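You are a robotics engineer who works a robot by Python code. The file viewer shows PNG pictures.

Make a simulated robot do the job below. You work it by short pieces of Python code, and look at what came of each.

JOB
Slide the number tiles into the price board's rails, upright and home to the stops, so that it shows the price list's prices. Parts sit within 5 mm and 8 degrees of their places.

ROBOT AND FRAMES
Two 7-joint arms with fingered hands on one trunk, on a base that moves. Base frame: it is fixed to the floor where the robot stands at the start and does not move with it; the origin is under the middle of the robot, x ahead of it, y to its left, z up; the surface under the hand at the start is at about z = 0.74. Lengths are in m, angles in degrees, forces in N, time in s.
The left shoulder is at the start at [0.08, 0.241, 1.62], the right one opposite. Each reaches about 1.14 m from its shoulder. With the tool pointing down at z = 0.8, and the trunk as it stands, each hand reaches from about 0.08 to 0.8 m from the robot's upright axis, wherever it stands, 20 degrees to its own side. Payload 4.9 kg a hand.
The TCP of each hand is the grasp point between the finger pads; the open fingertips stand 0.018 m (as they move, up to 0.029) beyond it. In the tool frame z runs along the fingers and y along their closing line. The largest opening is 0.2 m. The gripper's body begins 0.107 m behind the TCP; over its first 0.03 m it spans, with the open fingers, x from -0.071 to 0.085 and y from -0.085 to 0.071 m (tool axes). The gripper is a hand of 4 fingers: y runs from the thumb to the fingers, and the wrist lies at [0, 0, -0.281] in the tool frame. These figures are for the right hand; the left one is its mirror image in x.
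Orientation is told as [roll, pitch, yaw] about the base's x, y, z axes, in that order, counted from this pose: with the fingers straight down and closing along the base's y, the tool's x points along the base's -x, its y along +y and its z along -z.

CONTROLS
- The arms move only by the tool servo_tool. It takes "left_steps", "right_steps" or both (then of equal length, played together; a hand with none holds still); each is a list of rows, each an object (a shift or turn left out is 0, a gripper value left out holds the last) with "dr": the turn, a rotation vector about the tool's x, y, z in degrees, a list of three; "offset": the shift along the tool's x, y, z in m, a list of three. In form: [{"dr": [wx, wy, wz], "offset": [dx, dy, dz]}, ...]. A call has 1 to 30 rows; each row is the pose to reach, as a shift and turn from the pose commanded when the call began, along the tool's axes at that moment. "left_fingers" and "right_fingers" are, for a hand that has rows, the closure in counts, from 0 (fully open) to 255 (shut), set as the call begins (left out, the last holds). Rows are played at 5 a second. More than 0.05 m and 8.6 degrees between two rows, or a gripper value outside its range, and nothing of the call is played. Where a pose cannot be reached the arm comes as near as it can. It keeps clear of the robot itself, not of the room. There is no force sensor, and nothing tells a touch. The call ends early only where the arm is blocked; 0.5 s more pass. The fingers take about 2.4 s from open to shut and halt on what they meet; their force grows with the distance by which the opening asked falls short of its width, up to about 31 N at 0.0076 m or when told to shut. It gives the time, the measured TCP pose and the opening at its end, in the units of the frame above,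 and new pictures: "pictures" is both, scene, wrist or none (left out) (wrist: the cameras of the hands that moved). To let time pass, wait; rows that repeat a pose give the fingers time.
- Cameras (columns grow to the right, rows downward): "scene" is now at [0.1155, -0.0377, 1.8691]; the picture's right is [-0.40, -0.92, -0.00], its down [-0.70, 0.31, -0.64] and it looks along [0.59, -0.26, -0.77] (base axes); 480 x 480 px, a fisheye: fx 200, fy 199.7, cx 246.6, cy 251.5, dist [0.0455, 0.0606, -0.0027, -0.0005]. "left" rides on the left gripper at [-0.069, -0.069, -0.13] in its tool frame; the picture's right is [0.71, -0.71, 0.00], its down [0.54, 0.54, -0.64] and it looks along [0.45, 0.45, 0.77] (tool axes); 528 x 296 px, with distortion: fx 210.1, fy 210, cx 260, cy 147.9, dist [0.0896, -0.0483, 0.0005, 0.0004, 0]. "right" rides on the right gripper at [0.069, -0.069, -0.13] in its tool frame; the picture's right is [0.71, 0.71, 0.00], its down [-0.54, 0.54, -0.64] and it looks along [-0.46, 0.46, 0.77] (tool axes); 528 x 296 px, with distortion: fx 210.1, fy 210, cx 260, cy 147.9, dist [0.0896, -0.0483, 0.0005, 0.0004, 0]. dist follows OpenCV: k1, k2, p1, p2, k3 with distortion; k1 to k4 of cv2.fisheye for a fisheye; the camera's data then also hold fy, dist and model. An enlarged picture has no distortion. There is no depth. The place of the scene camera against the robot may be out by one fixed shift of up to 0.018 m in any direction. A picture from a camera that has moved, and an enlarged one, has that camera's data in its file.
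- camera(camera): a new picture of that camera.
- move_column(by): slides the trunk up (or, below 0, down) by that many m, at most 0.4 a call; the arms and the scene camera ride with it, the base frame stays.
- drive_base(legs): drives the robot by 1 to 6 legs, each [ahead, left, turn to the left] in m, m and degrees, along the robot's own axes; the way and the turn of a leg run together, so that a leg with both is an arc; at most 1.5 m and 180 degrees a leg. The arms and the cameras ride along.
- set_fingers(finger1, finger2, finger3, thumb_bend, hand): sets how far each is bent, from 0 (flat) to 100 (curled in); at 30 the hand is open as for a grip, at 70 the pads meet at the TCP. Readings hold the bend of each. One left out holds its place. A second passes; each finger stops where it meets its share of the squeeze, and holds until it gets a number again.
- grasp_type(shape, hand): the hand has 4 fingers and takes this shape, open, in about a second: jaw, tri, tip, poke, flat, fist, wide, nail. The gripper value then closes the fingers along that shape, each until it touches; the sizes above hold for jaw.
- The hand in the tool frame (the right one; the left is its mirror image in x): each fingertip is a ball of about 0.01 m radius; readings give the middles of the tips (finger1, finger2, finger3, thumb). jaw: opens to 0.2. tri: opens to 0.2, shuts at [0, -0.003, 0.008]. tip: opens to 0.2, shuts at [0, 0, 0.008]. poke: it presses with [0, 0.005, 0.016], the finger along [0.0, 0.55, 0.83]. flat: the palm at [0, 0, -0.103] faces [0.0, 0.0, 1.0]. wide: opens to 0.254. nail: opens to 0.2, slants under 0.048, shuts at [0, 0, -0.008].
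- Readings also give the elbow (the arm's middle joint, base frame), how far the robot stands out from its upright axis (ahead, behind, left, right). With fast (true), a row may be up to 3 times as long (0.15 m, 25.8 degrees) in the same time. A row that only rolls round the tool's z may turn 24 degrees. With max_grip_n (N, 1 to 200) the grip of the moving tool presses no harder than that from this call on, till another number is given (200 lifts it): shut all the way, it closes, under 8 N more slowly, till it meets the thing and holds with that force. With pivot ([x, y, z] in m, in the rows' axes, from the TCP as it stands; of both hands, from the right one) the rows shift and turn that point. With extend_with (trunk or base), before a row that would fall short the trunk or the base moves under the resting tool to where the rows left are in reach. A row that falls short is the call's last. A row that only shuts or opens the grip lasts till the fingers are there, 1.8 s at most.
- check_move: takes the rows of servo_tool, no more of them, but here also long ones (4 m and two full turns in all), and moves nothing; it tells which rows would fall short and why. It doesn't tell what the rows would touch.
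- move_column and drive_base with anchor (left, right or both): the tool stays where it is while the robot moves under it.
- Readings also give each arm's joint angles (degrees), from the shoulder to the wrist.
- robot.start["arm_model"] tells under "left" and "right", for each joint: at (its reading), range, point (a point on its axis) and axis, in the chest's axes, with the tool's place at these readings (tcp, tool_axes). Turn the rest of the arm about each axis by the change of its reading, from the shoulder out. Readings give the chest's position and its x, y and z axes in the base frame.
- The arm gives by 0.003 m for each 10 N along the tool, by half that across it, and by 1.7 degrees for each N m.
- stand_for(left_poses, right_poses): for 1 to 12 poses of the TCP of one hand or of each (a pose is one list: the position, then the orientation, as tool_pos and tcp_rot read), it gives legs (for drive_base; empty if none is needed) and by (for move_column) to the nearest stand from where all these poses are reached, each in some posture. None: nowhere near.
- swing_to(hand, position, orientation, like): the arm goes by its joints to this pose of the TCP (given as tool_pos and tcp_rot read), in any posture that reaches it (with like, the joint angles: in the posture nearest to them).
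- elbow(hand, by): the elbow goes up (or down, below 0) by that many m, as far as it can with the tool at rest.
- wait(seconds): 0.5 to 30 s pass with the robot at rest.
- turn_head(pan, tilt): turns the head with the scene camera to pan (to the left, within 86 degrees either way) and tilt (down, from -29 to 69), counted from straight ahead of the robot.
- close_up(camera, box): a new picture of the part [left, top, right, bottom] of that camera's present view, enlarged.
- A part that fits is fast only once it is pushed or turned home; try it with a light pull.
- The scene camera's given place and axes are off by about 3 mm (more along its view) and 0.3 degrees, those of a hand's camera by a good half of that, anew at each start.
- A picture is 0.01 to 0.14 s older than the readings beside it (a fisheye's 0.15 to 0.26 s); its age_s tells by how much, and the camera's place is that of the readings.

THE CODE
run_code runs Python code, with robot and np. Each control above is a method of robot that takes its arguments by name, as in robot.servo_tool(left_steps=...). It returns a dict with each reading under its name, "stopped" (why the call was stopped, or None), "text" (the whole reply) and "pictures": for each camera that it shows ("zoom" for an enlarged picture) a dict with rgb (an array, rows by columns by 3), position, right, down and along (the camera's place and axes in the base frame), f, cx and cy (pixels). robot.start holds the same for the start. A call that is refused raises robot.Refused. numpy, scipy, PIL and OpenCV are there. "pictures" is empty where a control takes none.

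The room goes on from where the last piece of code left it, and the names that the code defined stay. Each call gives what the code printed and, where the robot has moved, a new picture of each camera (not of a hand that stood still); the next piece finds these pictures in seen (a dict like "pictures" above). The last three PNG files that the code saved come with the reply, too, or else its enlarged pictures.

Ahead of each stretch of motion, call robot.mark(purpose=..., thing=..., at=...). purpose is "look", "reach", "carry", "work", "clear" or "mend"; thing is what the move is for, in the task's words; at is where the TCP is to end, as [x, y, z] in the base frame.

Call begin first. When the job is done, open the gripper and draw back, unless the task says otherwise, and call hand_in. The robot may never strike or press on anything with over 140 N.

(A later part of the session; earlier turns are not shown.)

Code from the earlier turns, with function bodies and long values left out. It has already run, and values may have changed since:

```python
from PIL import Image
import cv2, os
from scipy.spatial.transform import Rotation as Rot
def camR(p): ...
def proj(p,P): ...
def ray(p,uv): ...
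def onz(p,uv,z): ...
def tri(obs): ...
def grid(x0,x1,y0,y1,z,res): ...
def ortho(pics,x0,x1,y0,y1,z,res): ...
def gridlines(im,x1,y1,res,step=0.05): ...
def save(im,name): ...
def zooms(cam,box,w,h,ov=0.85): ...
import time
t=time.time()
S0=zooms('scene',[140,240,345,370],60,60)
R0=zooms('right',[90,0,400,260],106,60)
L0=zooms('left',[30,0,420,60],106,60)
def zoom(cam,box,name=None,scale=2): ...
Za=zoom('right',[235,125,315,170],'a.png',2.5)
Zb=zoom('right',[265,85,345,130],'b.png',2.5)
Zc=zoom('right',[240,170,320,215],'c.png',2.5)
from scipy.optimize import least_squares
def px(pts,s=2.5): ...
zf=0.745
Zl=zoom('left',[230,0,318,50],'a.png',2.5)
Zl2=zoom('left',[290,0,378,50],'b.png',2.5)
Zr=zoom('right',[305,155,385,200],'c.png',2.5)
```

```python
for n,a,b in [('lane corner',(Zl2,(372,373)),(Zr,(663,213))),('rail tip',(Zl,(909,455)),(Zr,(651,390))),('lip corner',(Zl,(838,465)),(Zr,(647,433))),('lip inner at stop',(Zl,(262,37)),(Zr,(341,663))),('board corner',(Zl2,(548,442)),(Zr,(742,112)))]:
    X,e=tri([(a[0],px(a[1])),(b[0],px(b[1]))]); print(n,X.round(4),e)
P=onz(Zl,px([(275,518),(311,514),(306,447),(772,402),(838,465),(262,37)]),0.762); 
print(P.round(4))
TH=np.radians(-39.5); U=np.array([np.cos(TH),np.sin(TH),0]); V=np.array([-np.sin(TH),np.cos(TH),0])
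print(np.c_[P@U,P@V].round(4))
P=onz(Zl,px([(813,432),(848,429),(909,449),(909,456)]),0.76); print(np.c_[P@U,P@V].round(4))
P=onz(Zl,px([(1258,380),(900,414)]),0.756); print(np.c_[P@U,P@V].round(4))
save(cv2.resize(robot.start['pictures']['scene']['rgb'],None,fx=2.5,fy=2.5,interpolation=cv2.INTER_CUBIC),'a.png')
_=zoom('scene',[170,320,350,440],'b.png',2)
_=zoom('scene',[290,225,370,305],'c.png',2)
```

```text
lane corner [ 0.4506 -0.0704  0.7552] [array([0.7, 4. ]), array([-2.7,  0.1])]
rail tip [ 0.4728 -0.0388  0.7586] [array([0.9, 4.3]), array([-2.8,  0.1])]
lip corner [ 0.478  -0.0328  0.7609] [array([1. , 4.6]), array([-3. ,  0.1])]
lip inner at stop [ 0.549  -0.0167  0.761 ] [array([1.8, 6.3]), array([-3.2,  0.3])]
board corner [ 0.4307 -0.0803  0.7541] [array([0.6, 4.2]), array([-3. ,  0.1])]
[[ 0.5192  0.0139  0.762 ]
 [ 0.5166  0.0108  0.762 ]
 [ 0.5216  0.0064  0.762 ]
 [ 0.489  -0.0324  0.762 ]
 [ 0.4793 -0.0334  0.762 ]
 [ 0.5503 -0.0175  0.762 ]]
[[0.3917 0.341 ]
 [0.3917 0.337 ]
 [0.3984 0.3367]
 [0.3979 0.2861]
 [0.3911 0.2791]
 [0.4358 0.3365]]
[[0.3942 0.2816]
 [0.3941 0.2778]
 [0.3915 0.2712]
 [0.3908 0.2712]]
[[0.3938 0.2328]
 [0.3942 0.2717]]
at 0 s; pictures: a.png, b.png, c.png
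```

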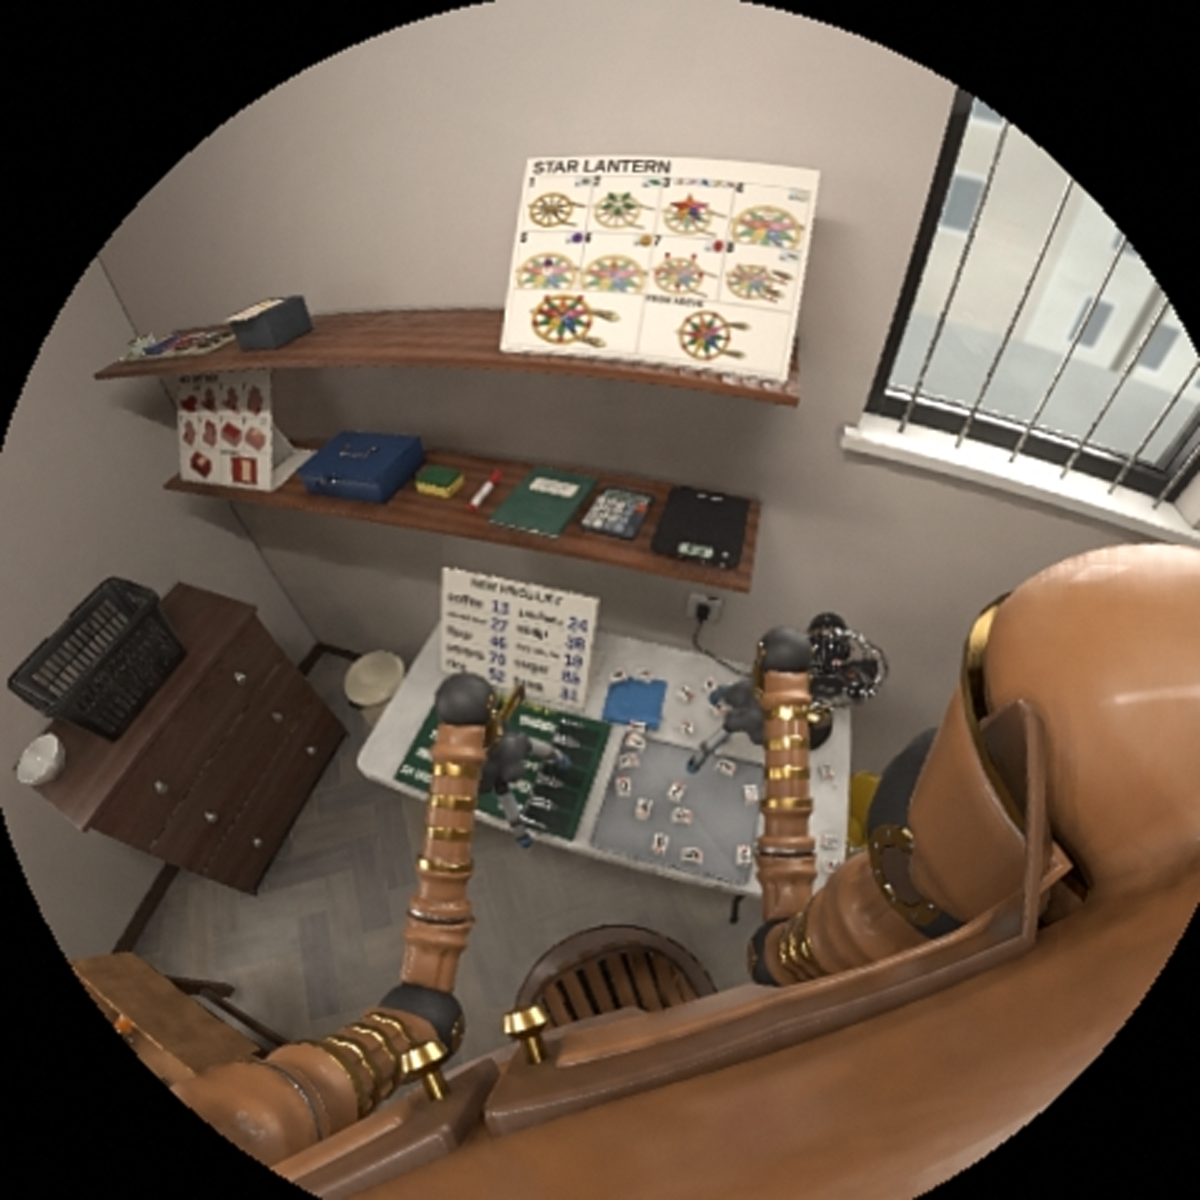

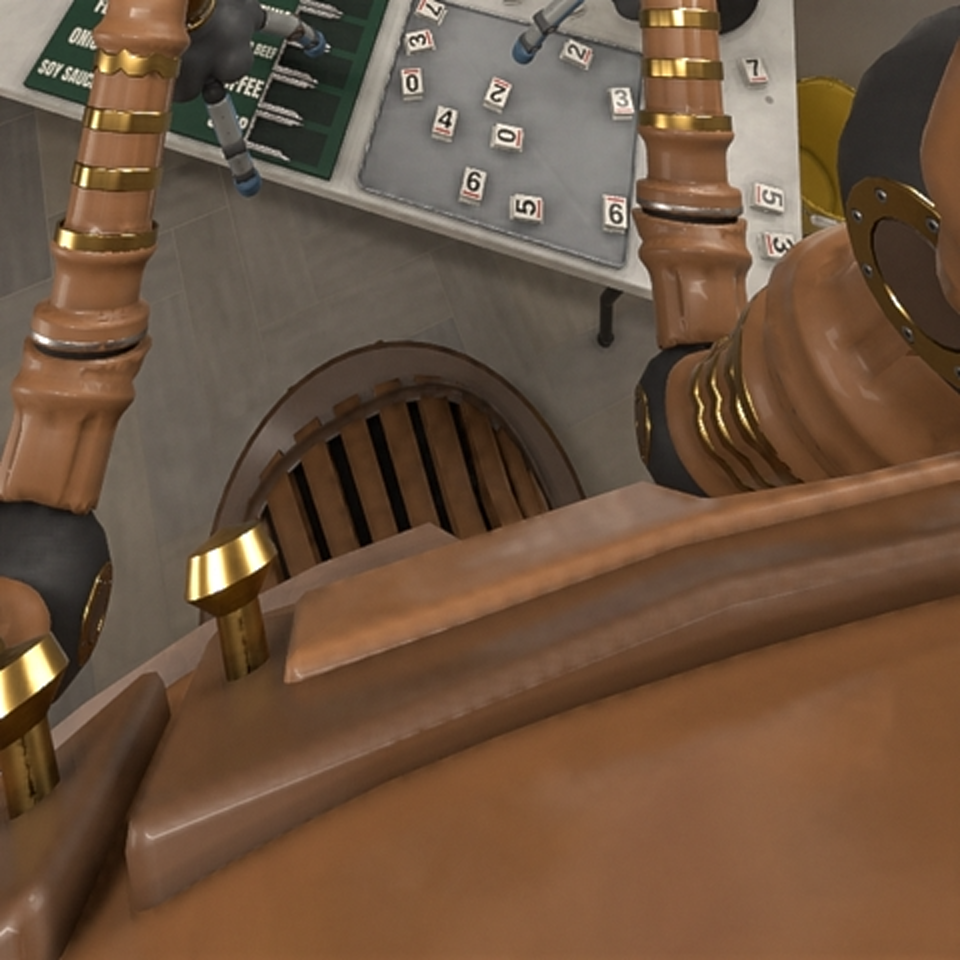

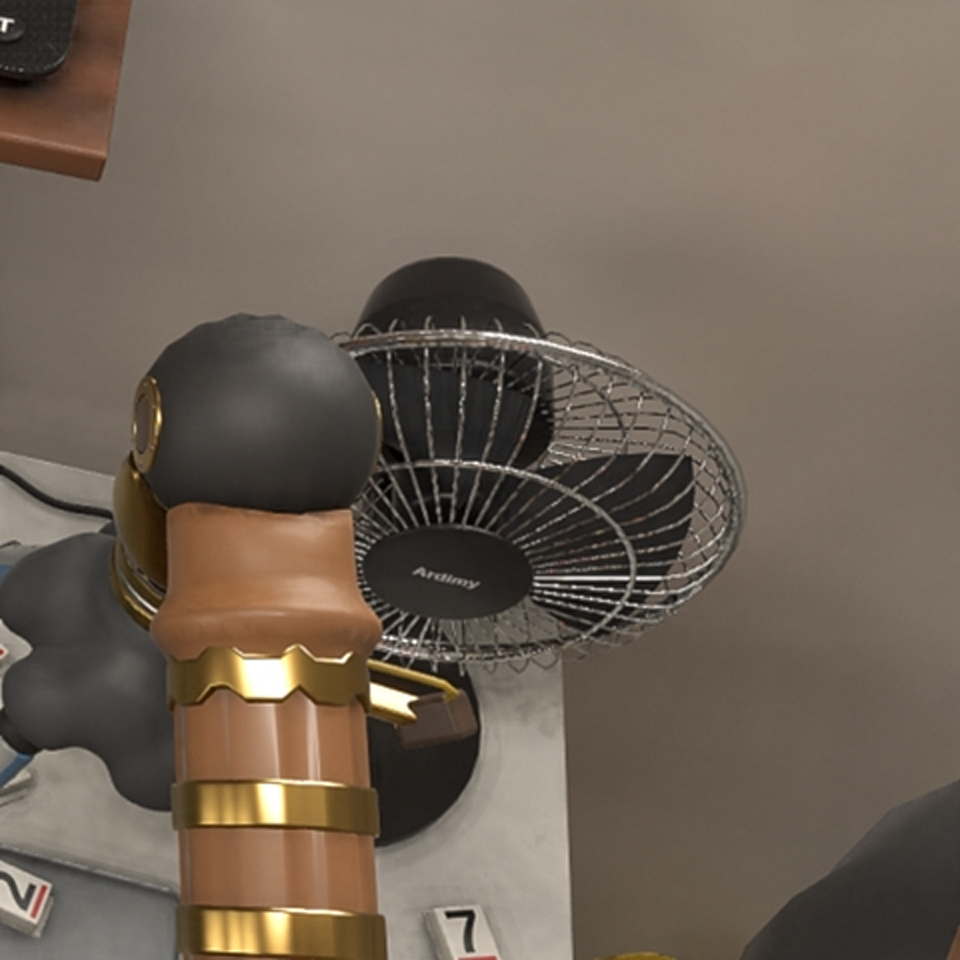

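```python
def W(u,v,z=0.): return U*u+V*v+np.array([0,0,z])
def UV(P): P=np.asarray(P); return np.stack([P@U,P@V,P[...,2]],-1)
def tgrid(u0,u1,v0,v1,z,res):
    us=np.arange(u1,u0,-res); vs=np.arange(v1,v0,-res)
    A,B=np.meshgrid(us,vs,indexing='ij'); return A[...,None]*U+B[...,None]*V+np.array([0,0,z])
def warp(pics,G):
    out=np.zeros(G.shape[:2]+(3,),np.uint8); best=np.full(G.shape[:2],-1.0)
    for p in pics:
        uv=proj(p,G).astype(np.float32); h,w=p['rgb'].shape[:2]
        m=np.minimum(np.minimum(uv[...,0],w-1-uv[...,0]),np.minimum(uv[...,1],h-1-uv[...,1]))
        im=cv2.remap(p['rgb'],uv[...,0],uv[...,1],cv2.INTER_CUBIC)
        k=(m>best)&(m>=0); out[k]=im[k]; best[k]=m[k]
    return out
def tview(pics,u0,u1,v0,v1,z,res,name,step=0.05):
    im=gridlines(warp(pics,tgrid(u0,u1,v0,v1,z,res)),u1,v1,res,step); save(im,name); return im
sc0=robot.start['pictures']['scene']
_=tview([sc0],-0.8,1.3,-1.0,1.8,0.0,0.0025,'a.png',0.2)
_=tview(S0,0.3,1.05,-0.55,0.8,0.757,0.001,'b.png')
Zs=zoom('scene',[165,220,250,305],'c.png',2)
```

```text
at 0 s; pictures: a.png, b.png, c.png
```

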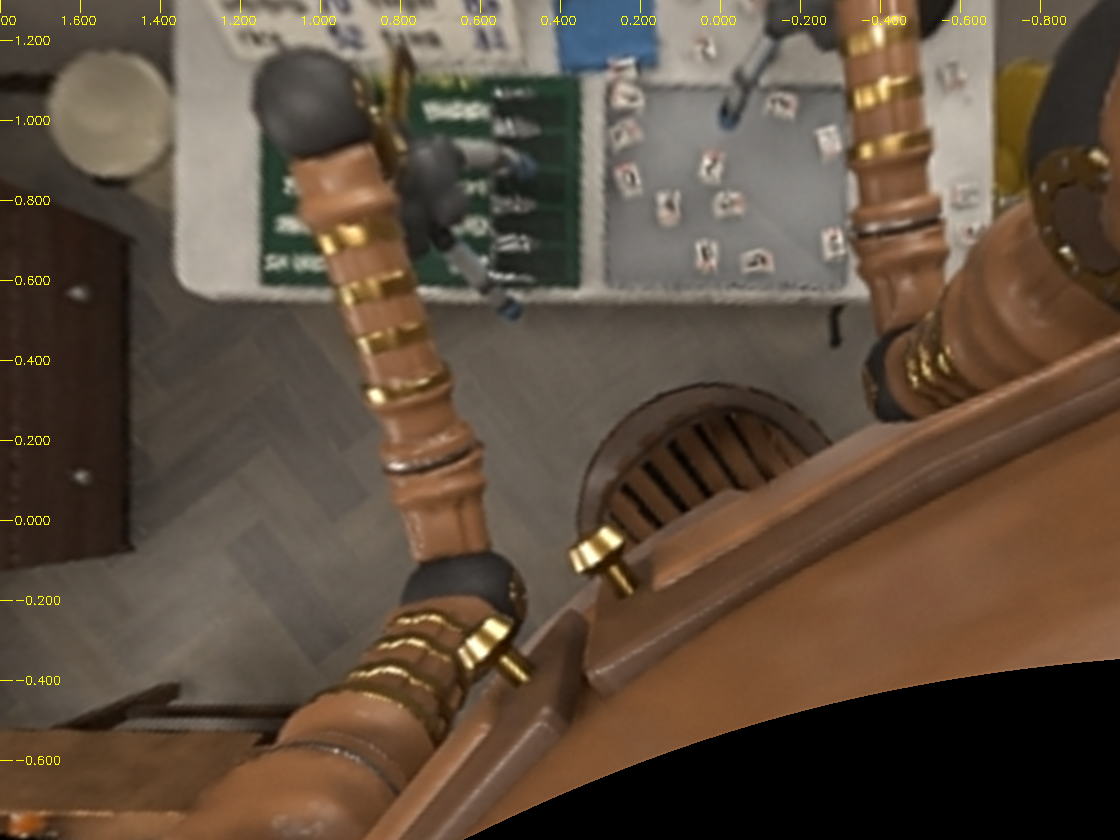

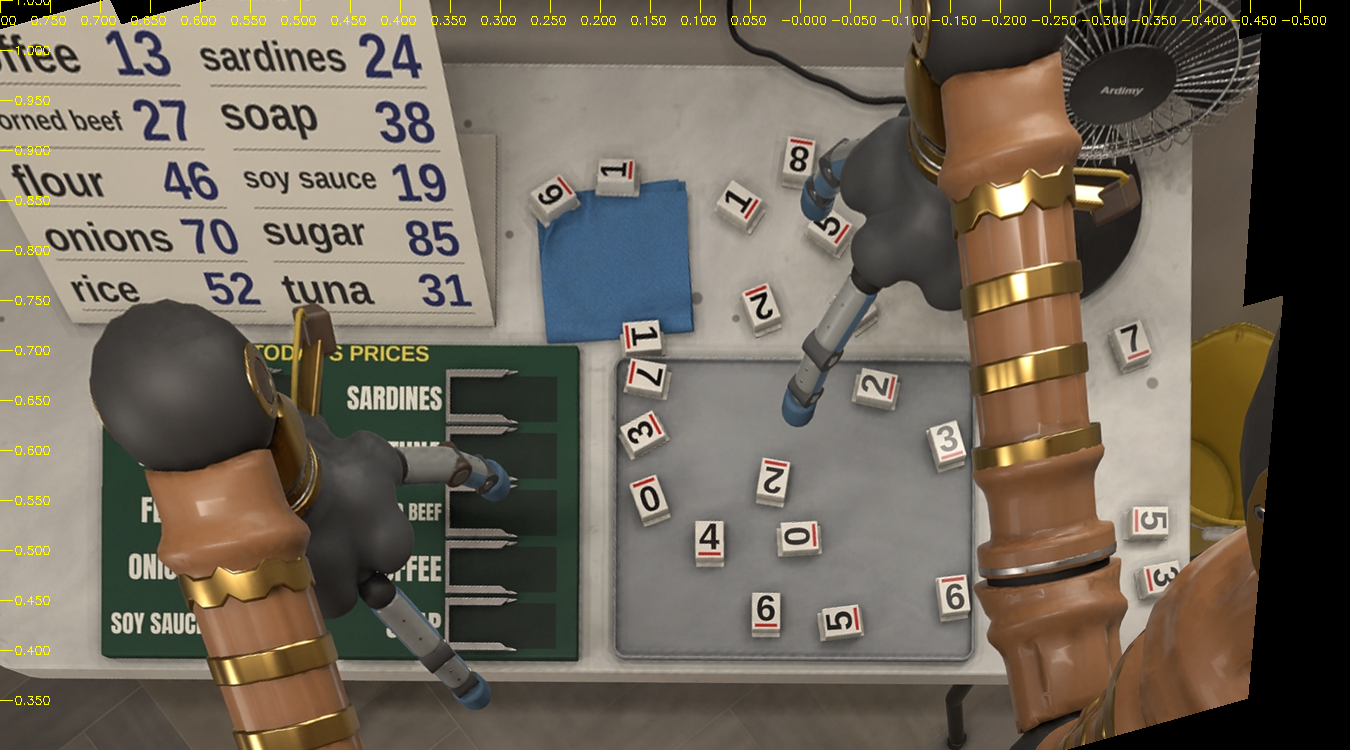

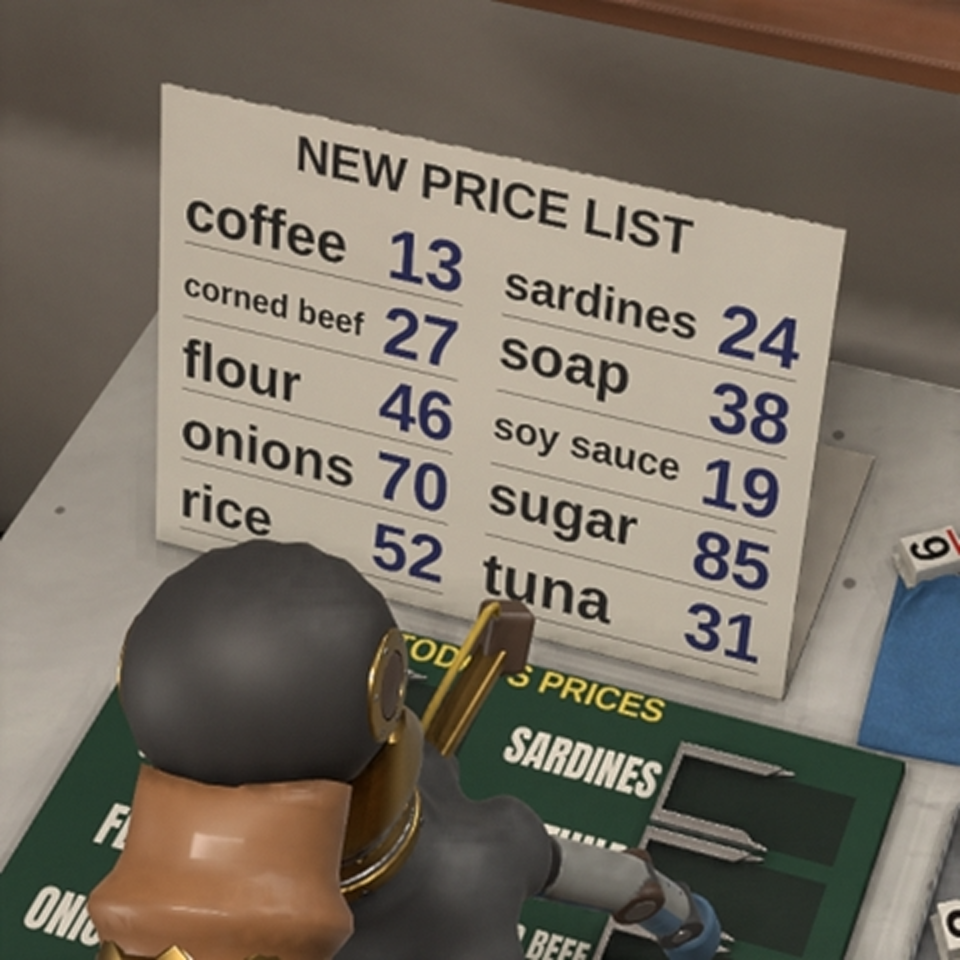

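```python
def shifted(p,d): q=dict(p); q['position']=p['position']+d; return q
dS=-W(0.010,0.013)
q=shifted(Zs,dS)
B=onz(q,px([(157,541),(783,699),(873,457)],2),0.742); print(UV(B).round(3))
for b,t in zip(B,[(162,85),(846,230)]):
    d=ray(q,px([t],2))[0]; s=(b-q['position'])@V/(d@V); print('top',UV(q['position']+s*d).round(3))
# arm model
AM=robot.start['arm_model']
def fk(h,qq,full=False):
    m=AM[h]; R=np.eye(3); t=np.zeros(3); pts=[]
    for i in range(7):
        a=np.array(m['axis'][i]); a/=np.linalg.norm(a); p=np.array(m['point'][i])
        pts.append(R@p+t)
        Ri=Rot.from_rotvec(a*np.radians(qq[i]-m['at'][i])).as_matrix(); ti=p-Ri@p
        t=R@ti+t; R=R@Ri
    return (R@np.array(m['tcp'])+t, R@np.array(m['tool_axes']).T, np.array(pts))
R0m=np.diag([-1.,1,-1])
def Rof(rpy): return Rot.from_euler('xyz',rpy,degrees=True).as_matrix()@R0m
def rpyof(R): return Rot.from_matrix(R@R0m.T).as_euler('xyz',degrees=True)
def ik(h,P,R,base,hd,cz,q0):
    Rc=Rot.from_euler('z',hd,degrees=True).as_matrix(); c=np.array([base[0],base[1],cz])
    Pl=Rc.T@(P-c); Rl=Rc.T@R; rg=np.array(AM[h]['range'])
    def f(qq):
        p,r,_=fk(h,qq); return np.r_[(p-Pl)*1000,Rot.from_matrix(r@Rl.T).as_rotvec()*300,0.02*(qq[2]-15),0.002*(qq-q0)]
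    s=least_squares(f,np.clip(q0,rg[:,0]+1,rg[:,1]-1),bounds=(rg[:,0],rg[:,1]))
    return s.x,np.linalg.norm(s.fun[:6]),UV(Rc@fk(h,s.x)[2][3]+c)
tg=[(0.64,0.57),(0.417,0.57),(0.417,0.25),(0.862,0.17),(0.885,-0.01),(0.425,0.025),(0.42,-0.055),(0.46,-0.375),(0.695,-0.345)]
for (bu,bv,hd,cz) in [(0.045,0.28,-20,1.47),(0.03,0.26,-10,1.47),(0.08,0.30,-25,1.5)]:
    print(bu,bv,hd,cz)
    for u,v in tg:
      for z in (0.775,):
        qq,e,el=ik('right',W(u,v,z),Rof([0,0,-90]),W(bu,bv),hd,cz,np.array([0,10,15,90,0,-100,0.]))
        print('  ',u,v,z,qq.round(0),round(e,1),el.round(2))
```

```text
[[0.725 0.723 0.742]
 [0.723 0.296 0.742]
 [0.916 0.296 0.742]]
top [0.878 0.723 1.005]
top [0.879 0.296 1.001]
0.045 0.28 -20 1.47
   0.64 0.57 0.775 [-37.  29.  15.  62.  -7. -90.   4.] 0.0 [0.34 0.28 1.1 ]
   0.417 0.57 0.775 [-59.  11.  15.  88.  -3. -98.  24.] 0.0 [0.23 0.2  1.04]
   0.417 0.25 0.775 [-40. -24.  14. 121.   6. -97.   8.] 0.0 [ 0.13 -0.05  1.05]
   0.862 0.17 0.775 [  4.  30.  15.  59.  -7. -89. -36.] 0.0 [0.45 0.14 1.11]
   0.885 -0.01 0.775 [ 20.  34.  15.  52.  -8. -86. -51.] 0.0 [0.48 0.07 1.13]
   0.425 0.025 0.775 [  6. -31.  15. 124.   8. -94. -38.] 0.0 [0.01 0.02 1.07]
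   0.42 -0.055 0.775 [ 25. -27.  16. 122.   7. -96. -59.] 0.0 [0.03 0.09 1.05]
   0.46 -0.375 0.775 [  66.    9.   15.   89.   -3.  -98. -102.] 0.0 [ 0.27 -0.01  1.04]
   0.695 -0.345 0.775 [ 51.  28.  15.  63.  -7. -90. -84.] 0.0 [ 0.4  -0.06  1.09]
0.03 0.26 -10 1.47
   0.64 0.57 0.775 [-28.  26.  15.  67.  -6. -92.   5.] 0.0 [0.35 0.28 1.09]
   0.417 0.57 0.775 [-50.   9.  15.  90.  -2. -99.  26.] 0.0 [0.24 0.19 1.03]
   0.417 0.25 0.775 [-32. -27.  14. 122.   7. -96.  10.] 0.0 [ 0.14 -0.06  1.05]
   0.862 0.17 0.775 [ 13.  27.  15.  64.  -7. -91. -37.] 0.0 [0.45 0.15 1.09]
   0.885 -0.01 0.775 [ 30.  32.  15.  57.  -8. -88. -52.] 0.0 [0.48 0.08 1.11]
   0.425 0.025 0.775 [ 17. -33.  16. 125.   8. -93. -40.] 0.0 [0.01 0.03 1.07]
   0.42 -0.055 0.775 [ 38. -29.  16. 123.   8. -95. -61.] 0.0 [0.04 0.1  1.06]
   0.46 -0.375 0.775 [  78.    9.   16.   90.   -3.  -98. -104.] 0.0 [ 0.28 -0.    1.04]
   0.695 -0.345 0.775 [ 62.  27.  15.  65.  -7. -91. -86.] 0.0 [ 0.41 -0.05  1.09]
0.08 0.3 -25 1.5
   0.64 0.57 0.775 [-43.  26.  15.  61.  -6. -87.   5.] 0.0 [0.35 0.28 1.12]
   0.417 0.57 0.775 [-65.   9.  14.  86.  -2. -94.  26.] 0.0 [0.24 0.19 1.07]
   0.417 0.25 0.775 [-48. -27.  14. 118.   6. -92.  10.] 0.0 [ 0.15 -0.06  1.08]
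   0.862 0.17 0.775 [ -1.  28.  15.  59.  -7. -86. -36.] 0.0 [0.45 0.14 1.13]
   0.885 -0.01 0.775 [ 15.  32.  15.  51.  -8. -83. -52.] 0.0 [0.49 0.07 1.15]
   0.425 0.025 0.775 [  1. -33.  15. 121.   8. -89. -39.] 0.0 [0.01 0.03 1.1 ]
   0.42 -0.055 0.775 [ 22. -29.  16. 119.   7. -91. -61.] 0.0 [0.04 0.1  1.09]
   0.46 -0.375 0.775 [  63.    9.   15.   86.   -2.  -94. -104.] 0.0 [ 0.28 -0.    1.07]
   0.695 -0.345 0.775 [ 48.  27.  15.  60.  -7. -87. -86.] 0.0 [ 0.41 -0.05  1.12]
at 0 s; pictures: none, as the robot has not moved
```

```python
def brief(r,h='right'):
    print({k:r[k] for k in ('stopped','time',h+'_tool_pos',h+'_tcp_rot',h+'_gripper_width',h+'_bend',h+'_fingertips',h+'_joint angles',h+'_elbow','chest position') if k in r})
tp=W(0.57,-0.045,0.875)
robot.mark(purpose='reach',thing='number tiles',at=[round(float(x),3) for x in tp])
r=robot.drive_base(legs=[[0.175,0.212,-20]]); print(r['text'])
last=r
```

```text
time: 2.4
left_tool_pos: [0.6775, 0.0178, 1.0214]
left_tcp_rot: [0.1, 0.3, -19.8]
left_gripper_width: 0.2
left_shape: jaw
left_bend: [30.0, 30.0, 30.0, 30.0]
left_fingertips: [[-0.1103, 0.0001, 0.0085], [0.0001, 0.1104, 0.0085], [0.1102, 0.0006, 0.0088], [-0.0005, -0.1095, 0.0082]]
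left_joint angles: [-25.8, 5.1, -3.7, 108.4, 0.3, -113.5, 119.7]
left_elbow: [0.4155, 0.3168, 1.1795]
right_tool_pos: [0.4339, -0.3634, 1.0145]
right_tcp_rot: [0.0, 0.2, -19.8]
right_gripper_width: 0.2
right_shape: jaw
right_bend: [30.0, 30.0, 30.0, 30.0]
right_fingertips: [[0.1086, 0.0, 0.0086], [0.0001, 0.1088, 0.0075], [-0.1089, -0.0003, 0.0081], [-0.0001, -0.1104, 0.0085]]
right_joint angles: [7.7, -9.5, 21.0, 122.1, 3.7, -113.2, -117.1]
right_elbow: [0.1625, -0.0708, 1.1682]
trunk travel left (down, up): [-0.638, 0.202]
robot x, y, heading: [0.2097, 0.1802, -19.8]
stands out: [0.619, 0.3, 0.345, 0.554]
chest position: [0.211, 0.178, 1.6201]
chest axes: [[0.9405, -0.3399, -0.0031], [0.3399, 0.9405, 0.0004], [0.0028, -0.0014, 1.0]]
head pan, tilt: [-23.7, 49.9]
at 2 s; pictures: scene, right, left
```

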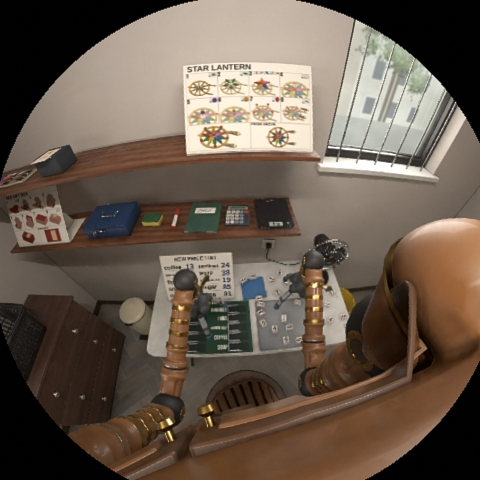

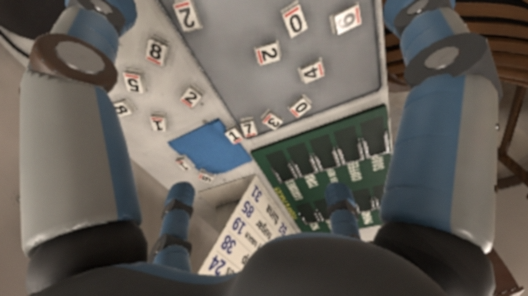

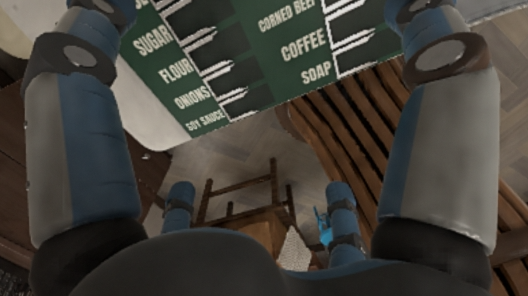

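```python
sc1=seen['scene']
L1=zooms('left',[130,0,400,135],88,50)
R1=zooms('right',[110,0,395,230],106,60)
S1=zooms('scene',[150,240,355,365],60,60)
_=tview(L1,0.36,0.72,0.2,0.7,0.761,0.0004,'a.png',0.02)
_=tview(R1,0.36,0.95,-0.2,0.7,0.757,0.0007,'b.png')
_=tview(S1,0.3,1.05,-0.55,0.8,0.757,0.001,'c.png')
# shelf corners by stereo of the two scene pictures
save(cv2.resize(sc1['rgb'][140:300,220:380],None,fx=5,fy=5,interpolation=cv2.INTER_CUBIC),'/tmp/x.png')
for n,a,b in [('low shelf corner',(300.5,235),(300.5,234.5)),('high shelf corner',(319.5,161),(319.5,161.5))]:
    X,e=tri([(shifted(sc0,dS),a),(shifted(sc1,dS),b)]); print(n,UV(X).round(3),e)
```

```text
low shelf corner [ 0.782 -0.034  1.227] [array([-0.2,  0.4]), array([ 0.1, -0.5])]
high shelf corner [ 0.779 -0.035  1.591] [array([-0.2,  0.8]), array([ 0.1, -0.8])]
at 2 s; pictures: b.png, c.png, x.png
```

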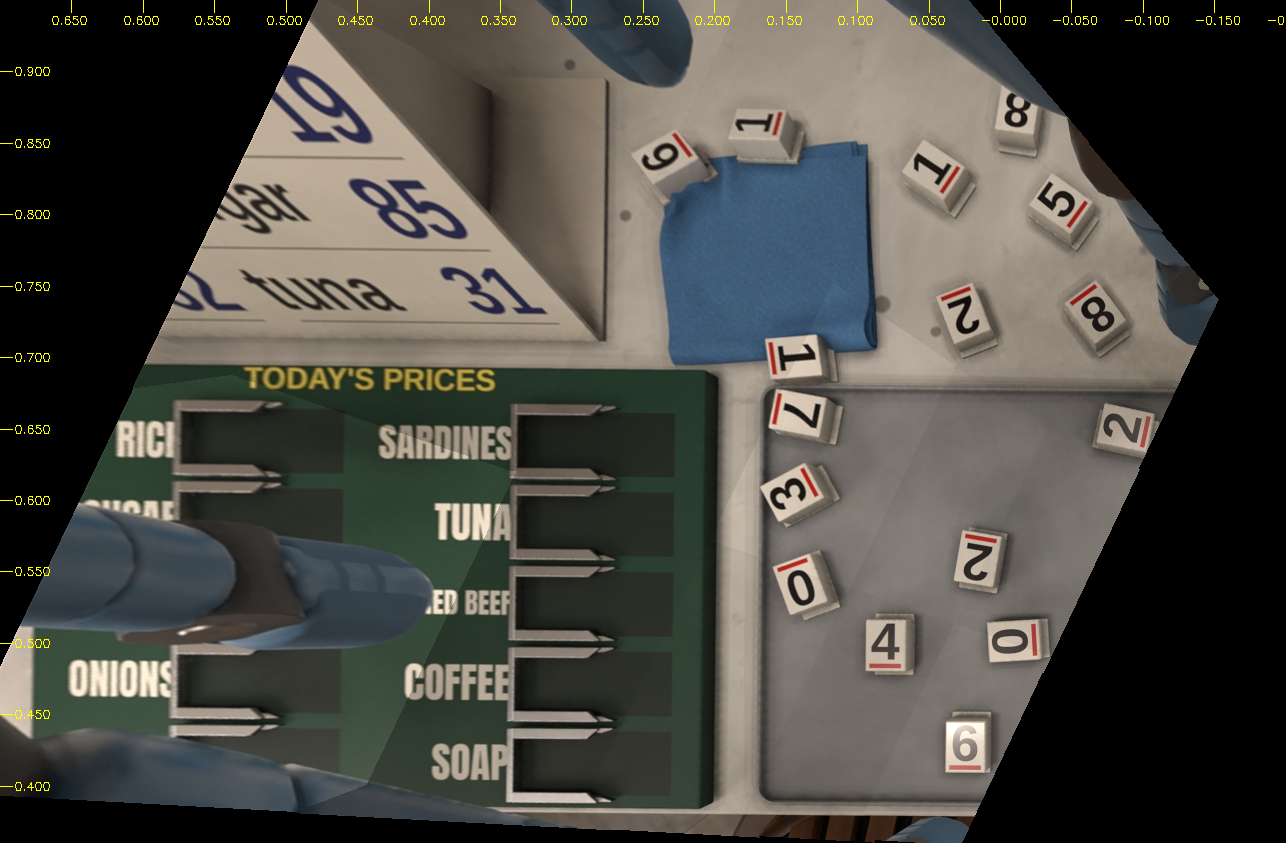

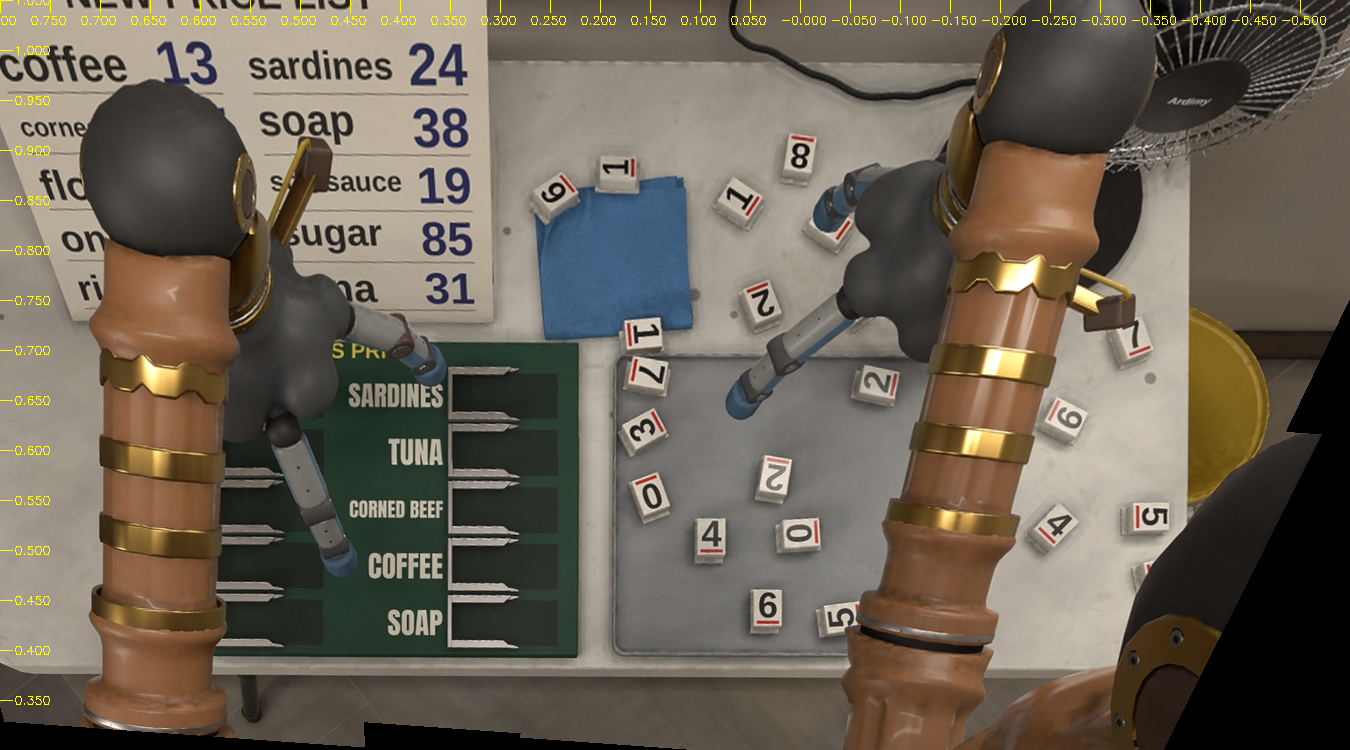

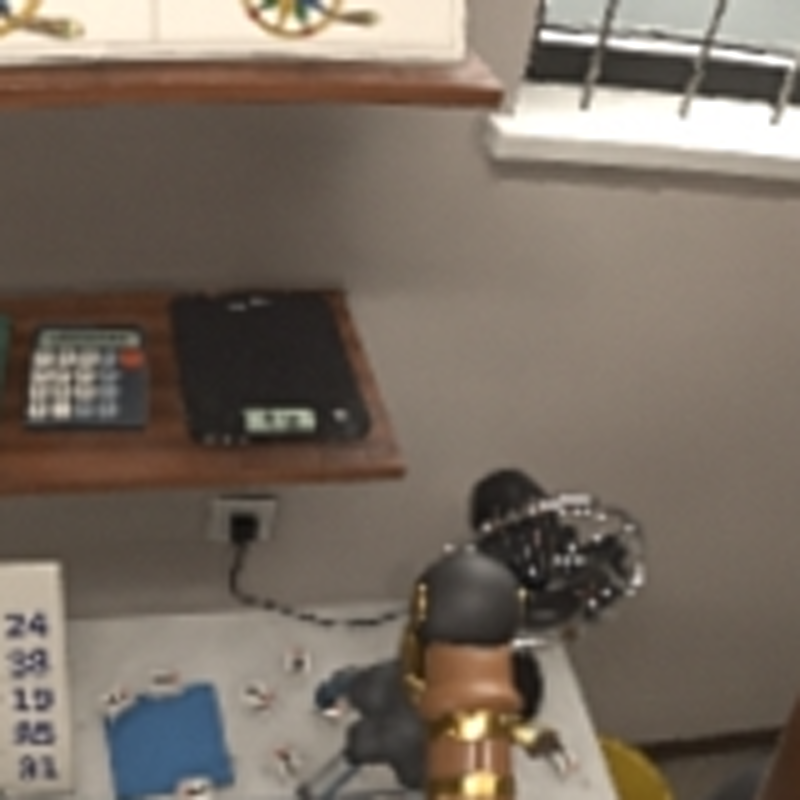

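```python
r=robot.move_column(by=-0.13); brief(r)
r=robot.grasp_type(shape='tip',hand='right'); print(r['text'])
last=r
```

```text
{'stopped': None, 'time': 4.6, 'right_tool_pos': [0.4318, -0.3637, 0.8855], 'right_tcp_rot': [0.1, 0.1, -19.9], 'right_gripper_width': 0.2, 'right_bend': [30.0, 30.0, 30.0, 30.0], 'right_fingertips': [[0.1086, 0.0, 0.0086], [0.0001, 0.1088, 0.0075], [-0.1089, -0.0003, 0.0081], [-0.0001, -0.1104, 0.0085]], 'right_joint angles': [7.6, -9.4, 21.1, 122.1, 3.7, -113.2, -117.0], 'right_elbow': [0.163, -0.0713, 1.0415], 'chest position': [0.2089, 0.178, 1.4891]}
time: 5.5
left_tool_pos: [0.6765, 0.0176, 0.8929]
left_tcp_rot: [0.1, 0.2, -19.9]
left_gripper_width: 0.2
left_shape: jaw
left_bend: [30.0, 30.0, 30.0, 30.0]
left_fingertips: [[-0.1103, 0.0001, 0.0085], [0.0001, 0.1104, 0.0085], [0.1102, 0.0006, 0.0088], [-0.0005, -0.1095, 0.0082]]
left_joint angles: [-26.2, 5.1, -3.3, 108.3, 0.3, -113.5, 119.6]
left_elbow: [0.4183, 0.3193, 1.0467]
right_tool_pos: [0.4314, -0.3629, 0.8851]
right_tcp_rot: [0.1, 0.1, -19.9]
right_gripper_width: 0.2
right_shape: tip
right_bend: [0.0, 30.0, 0.0, 30.0]
right_fingertips: [[0.1446, -0.0001, -0.0119], [0.0001, 0.1088, 0.0075], [-0.1446, -0.0005, -0.0128], [-0.0001, -0.1104, 0.0085]]
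right_joint angles: [7.6, -9.5, 21.1, 122.0, 3.7, -113.1, -117.1]
right_elbow: [0.1605, -0.0697, 1.0424]
trunk travel left (down, up): [-0.508, 0.332]
robot x, y, heading: [0.2096, 0.1802, -19.8]
stands out: [0.618, 0.3, 0.344, 0.557]
chest position: [0.209, 0.1779, 1.4891]
chest axes: [[0.9404, -0.34, -0.0023], [0.34, 0.9404, 0.0011], [0.0018, -0.0018, 1.0]]
head pan, tilt: [-23.7, 49.9]
at 5 s; pictures: scene, right, left
```

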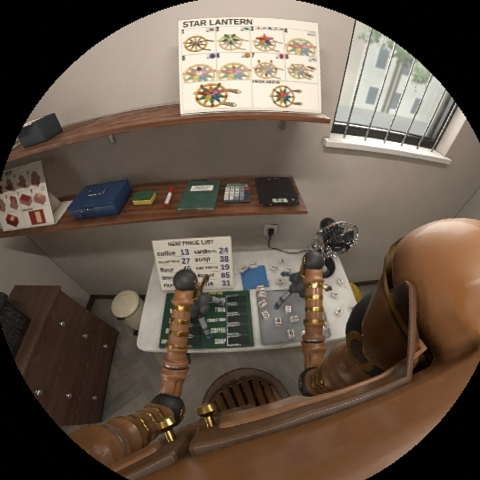

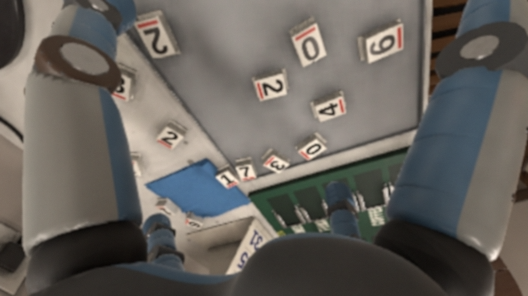

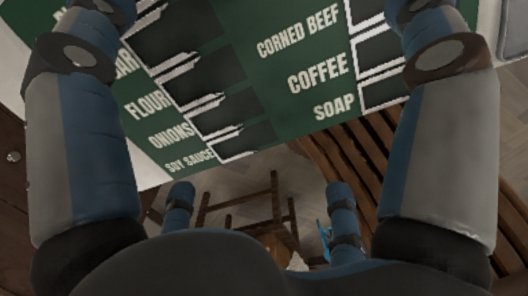

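```python
sc2=seen['scene']
L2=zooms('left',[120,0,410,175],106,60)
R2=zooms('right',[125,0,420,235],106,60)
_=tview(L2,0.36,0.66,0.24,0.66,0.761,0.00035,'a.png',0.02)
Zk=zoom('right',[205,130,335,203],'b.png',2.5)
Zm=zoom('right',[135,155,235,225],'c.png',2.5)
```

```text
at 5 s; pictures: a.png, b.png, c.png
```

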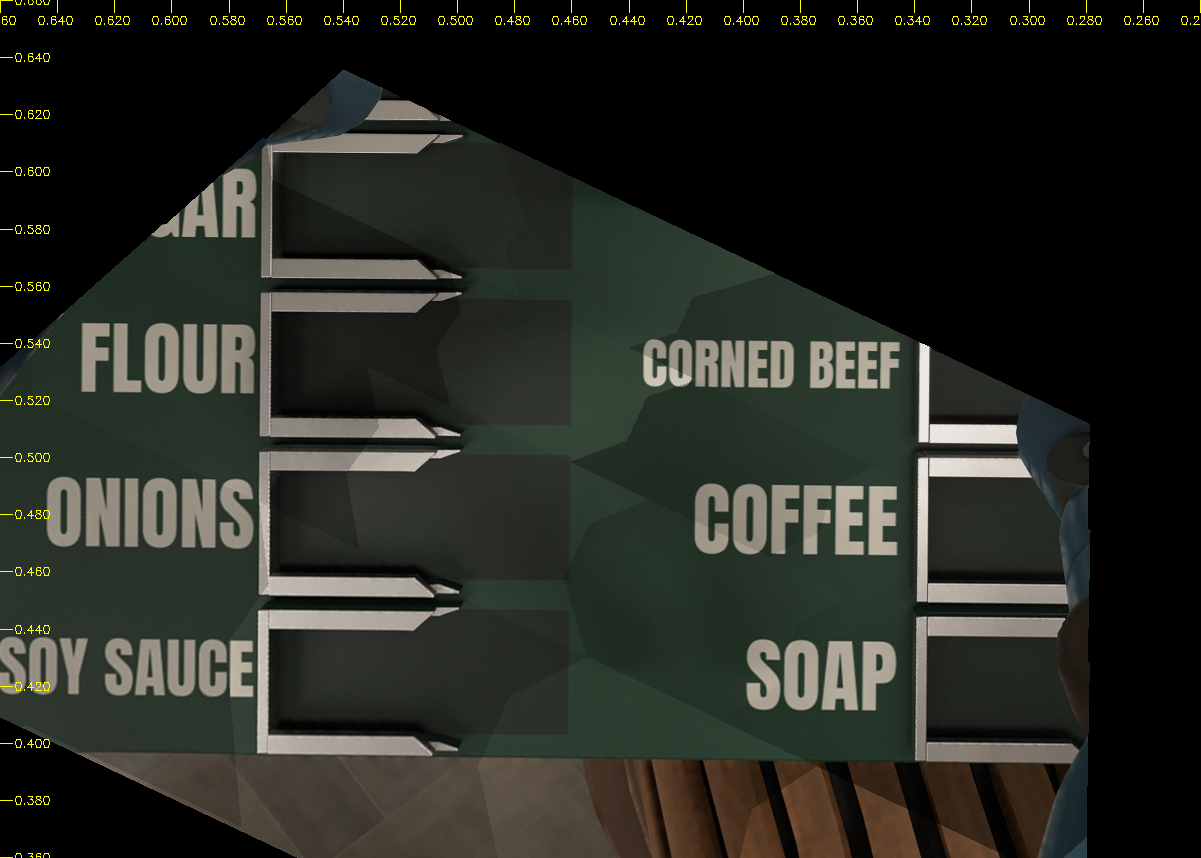

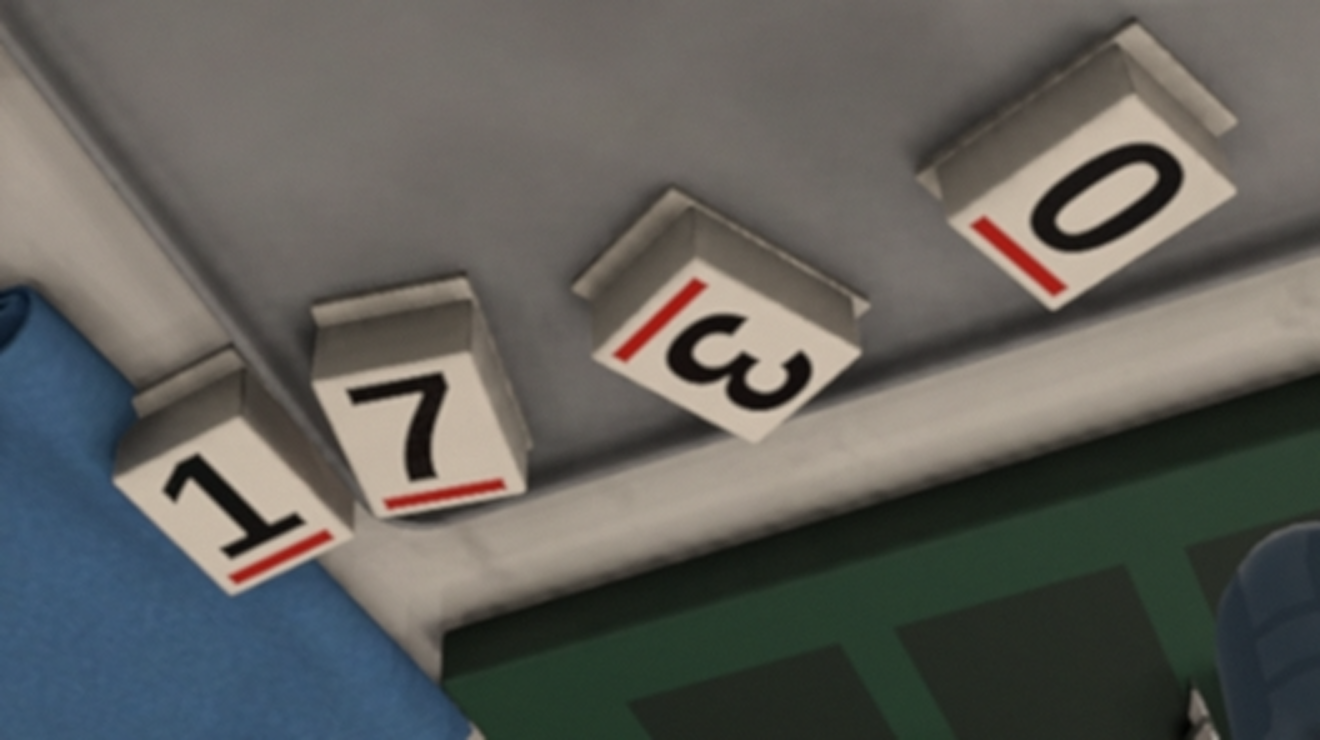

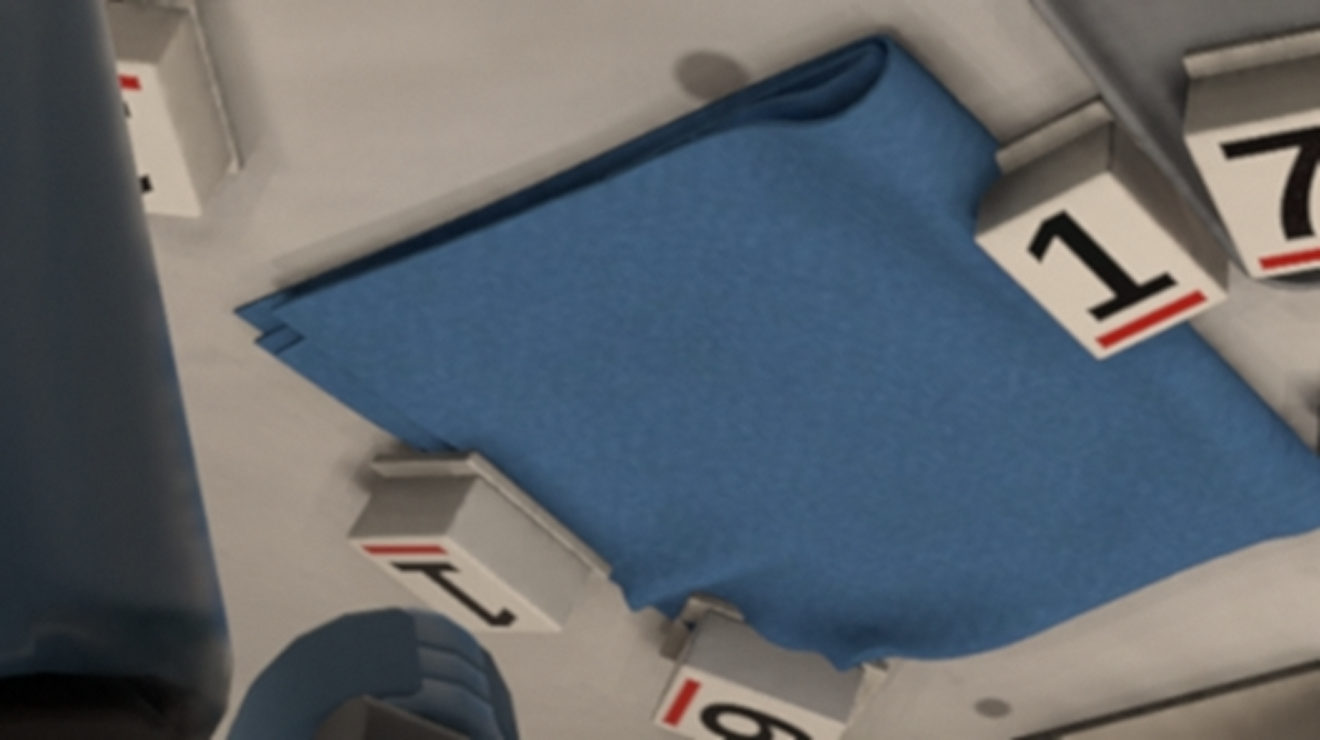

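```python
from scipy.ndimage import map_coordinates, gaussian_filter1d, gaussian_filter
def chan(p,kind):
    key='_'+kind
    if key not in p:
        im=p['rgb'].astype(np.float32)
        if kind=='gray': g=im.mean(2)
        elif kind=='red': g=im[...,0]-0.5*(im[...,1]+im[...,2])
        elif kind=='green': g=im[...,1]
        p[key]=gaussian_filter(g,0.8)
    return p[key]
def find_edges(p,P,N,sr,kind='gray',minG=25):
    # P 3D points on edges, N 3D outward normals (bright inside); returns idx, measured px, image normals
    a=proj(p,P); T=np.cross(N,[0,0,1.]); t=proj(p,P+T*1e-3)-a; t/=np.linalg.norm(t,axis=1,keepdims=True)+1e-9
    n=np.c_[-t[:,1],t[:,0]]; o=((proj(p,P+N*1e-3)-a)*n).sum(1); n*=np.sign(o)[:,None]; sc=np.abs(o)*1e3
    h,w=p['rgb'].shape[:2]; s=np.linspace(-1,1,41); R=np.maximum(sr*sc,3.5)
    Q=a[:,None,:]+n[:,None,:]*(s[None,:]*R[:,None])[...,None]
    ok=(Q[...,0].min(1)>2)&(Q[...,0].max(1)<w-3)&(Q[...,1].min(1)>2)&(Q[...,1].max(1)<h-3)&(((P-p['position'])@p['along'])>0.03)
    idx=np.where(ok)[0]
    if len(idx)==0: return idx,np.zeros((0,2)),np.zeros((0,2)),np.zeros(0)
    I=map_coordinates(chan(p,kind),[Q[idx,:,1],Q[idx,:,0]],order=1)
    g=-gaussian_filter1d(I,1.2,axis=1,order=1,mode='nearest'); k=g.argmax(1); good=(k>1)&(k<39); k=np.clip(k,1,39); ar=np.arange(len(idx))
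    step=R[idx]/20; kk=np.maximum(1,np.round(3/step)).astype(int)
    con=I[ar,np.clip(k-kk,0,40)]-I[ar,np.clip(k+kk,0,40)]; good&=con>minG
    dd=0.5*(g[ar,k-1]-g[ar,k+1])/(g[ar,k-1]-2*g[ar,k]+g[ar,k+1]-1e-9)
    m=a[idx]+n[idx]*((k+dd-20)*step)[:,None]
    return idx[good],m[good],n[idx][good],sc[idx][good]
BM=dict(pitch=0.056,col=0.232,g=0.0186,o=0.0256,li=0.051,lo=0.058,st=0.004)
def board_pts(B,slots=None):
    P=[];N=[]
    for c in (0,1):
        for rr in range(5):
            if slots is not None and (c,rr) not in slots: continue
            a0=rr*B['pitch']; b0=c*B['col']
            for s in (1,-1):
                for b in np.linspace(-0.006,-0.047,9):
                    P+= [(a0+s*B['g'],b0+b),(a0+s*B['o'],b0+b)]; N+=[(-s,0),(s,0)]
                for f in (0.25,0.4,0.55):
                    P.append((a0+s*(B['g']+f*(B['o']-B['g'])),b0-B['li']-f*(B['lo']-B['li']))); N.append((-s*0.707,-0.707))
            for a in np.linspace(-0.015,0.015,7):
                P+=[(a0+a,b0),(a0+a,b0+B['st'])]; N+=[(0,-1),(0,1)]
    return np.array(P),np.array(N,float)
def baxes(B): y=np.radians(B['yaw']); return np.array([np.cos(y),np.sin(y),0]),np.array([-np.sin(y),np.cos(y),0])
def board3(B,slots=None):
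    P,N=board_pts(B,slots); A,Bv=baxes(B)
    return W(B['u'],B['v'],B['z'])+P[:,:1]*A+P[:,1:]*Bv, N[:,:1]*A+N[:,1:]*Bv
def fit_board(pics,B,free,slots=None,srs=(0.003,0.0015,0.001)):
    B=dict(B); scl=np.array([1 if k=='yaw' else 1e-3 for k in free])
    for sr in srs:
        P,N=board3(B,slots); ob=[(p,)+find_edges(p,P,N,sr,minG=35) for p in pics]; ob=[o for o in ob if len(o[1])]
        x0=np.array([B[k] for k in free])
        def f(x):
            Bx=dict(B); Bx.update(zip(free,x0+x*scl)); P,_=board3(Bx,slots)
            return np.concatenate([((proj(p,P[i])-m)*n).sum(1)/sc*1e3 for p,i,m,n,sc in ob])
        s=least_squares(f,np.zeros(len(free)),loss='cauchy',f_scale=sr*200); B.update(zip(free,x0+s.x*scl))
    return B,len(s.fun),np.median(np.abs(s.fun))
def pr(B,keys=None): return {k:round(float(v),4) for k,v in B.items() if keys is None or k in keys}
B0=dict(BM,u=0.419,v=0.3352,z=0.761,yaw=-39.9,pitch=0.0556,col=0.2304)
Bl2,n,e=fit_board(L2,B0,['u','v','yaw','pitch','col','g','o','li','lo','st']); print('L2',pr(Bl2),n,e)
for nm,pp,du,dv in [('L1',L1,0,0),('R1',R1,-0.002,0),('R2',R2,-0.002,0),('R0',R0,-0.002,0)]:
    Bx,n,e=fit_board(pp,dict(Bl2,u=Bl2['u']+du),['u','v','yaw','pitch','col'],srs=(0.004,0.003,0.0015,0.001)); print(nm,pr(Bx,['u','v','z','yaw','pitch','col']),n,round(e,3), UV(pp[0]['position']).round(4))
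print(UV(L2[0]['position']))
```

```text
L2 {'pitch': 0.0556, 'col': 0.2305, 'g': 0.0186, 'o': 0.0253, 'li': 0.0507, 'lo': 0.0584, 'st': 0.0037, 'u': 0.4191, 'v': 0.3359, 'z': 0.761, 'yaw': -40.0736} 582 0.07817130618490084
L1 {'pitch': 0.0561, 'col': 0.2328, 'u': 0.4162, 'v': 0.3348, 'z': 0.761, 'yaw': -40.0163} 548 0.16 [0.5997 0.4035 1.153 ]
R1 {'pitch': 0.0562, 'col': 0.2333, 'u': 0.4157, 'v': 0.3365, 'z': 0.761, 'yaw': -40.1573} 584 0.363 [ 0.5246 -0.0933  1.1433]
R2 {'pitch': 0.0561, 'col': 0.2305, 'u': 0.416, 'v': 0.337, 'z': 0.761, 'yaw': -40.2977} 234 0.293 [ 0.5236 -0.0939  1.0138]
R0 {'pitch': 0.0561, 'col': 0.2322, 'u': 0.4146, 'v': 0.336, 'z': 0.761, 'yaw': -40.0908} 648 0.399 [ 0.5728 -0.1807  1.1433]
[0.59953315 0.40181455 1.0208    ]
at 5 s; pictures: none, as the robot has not moved
```

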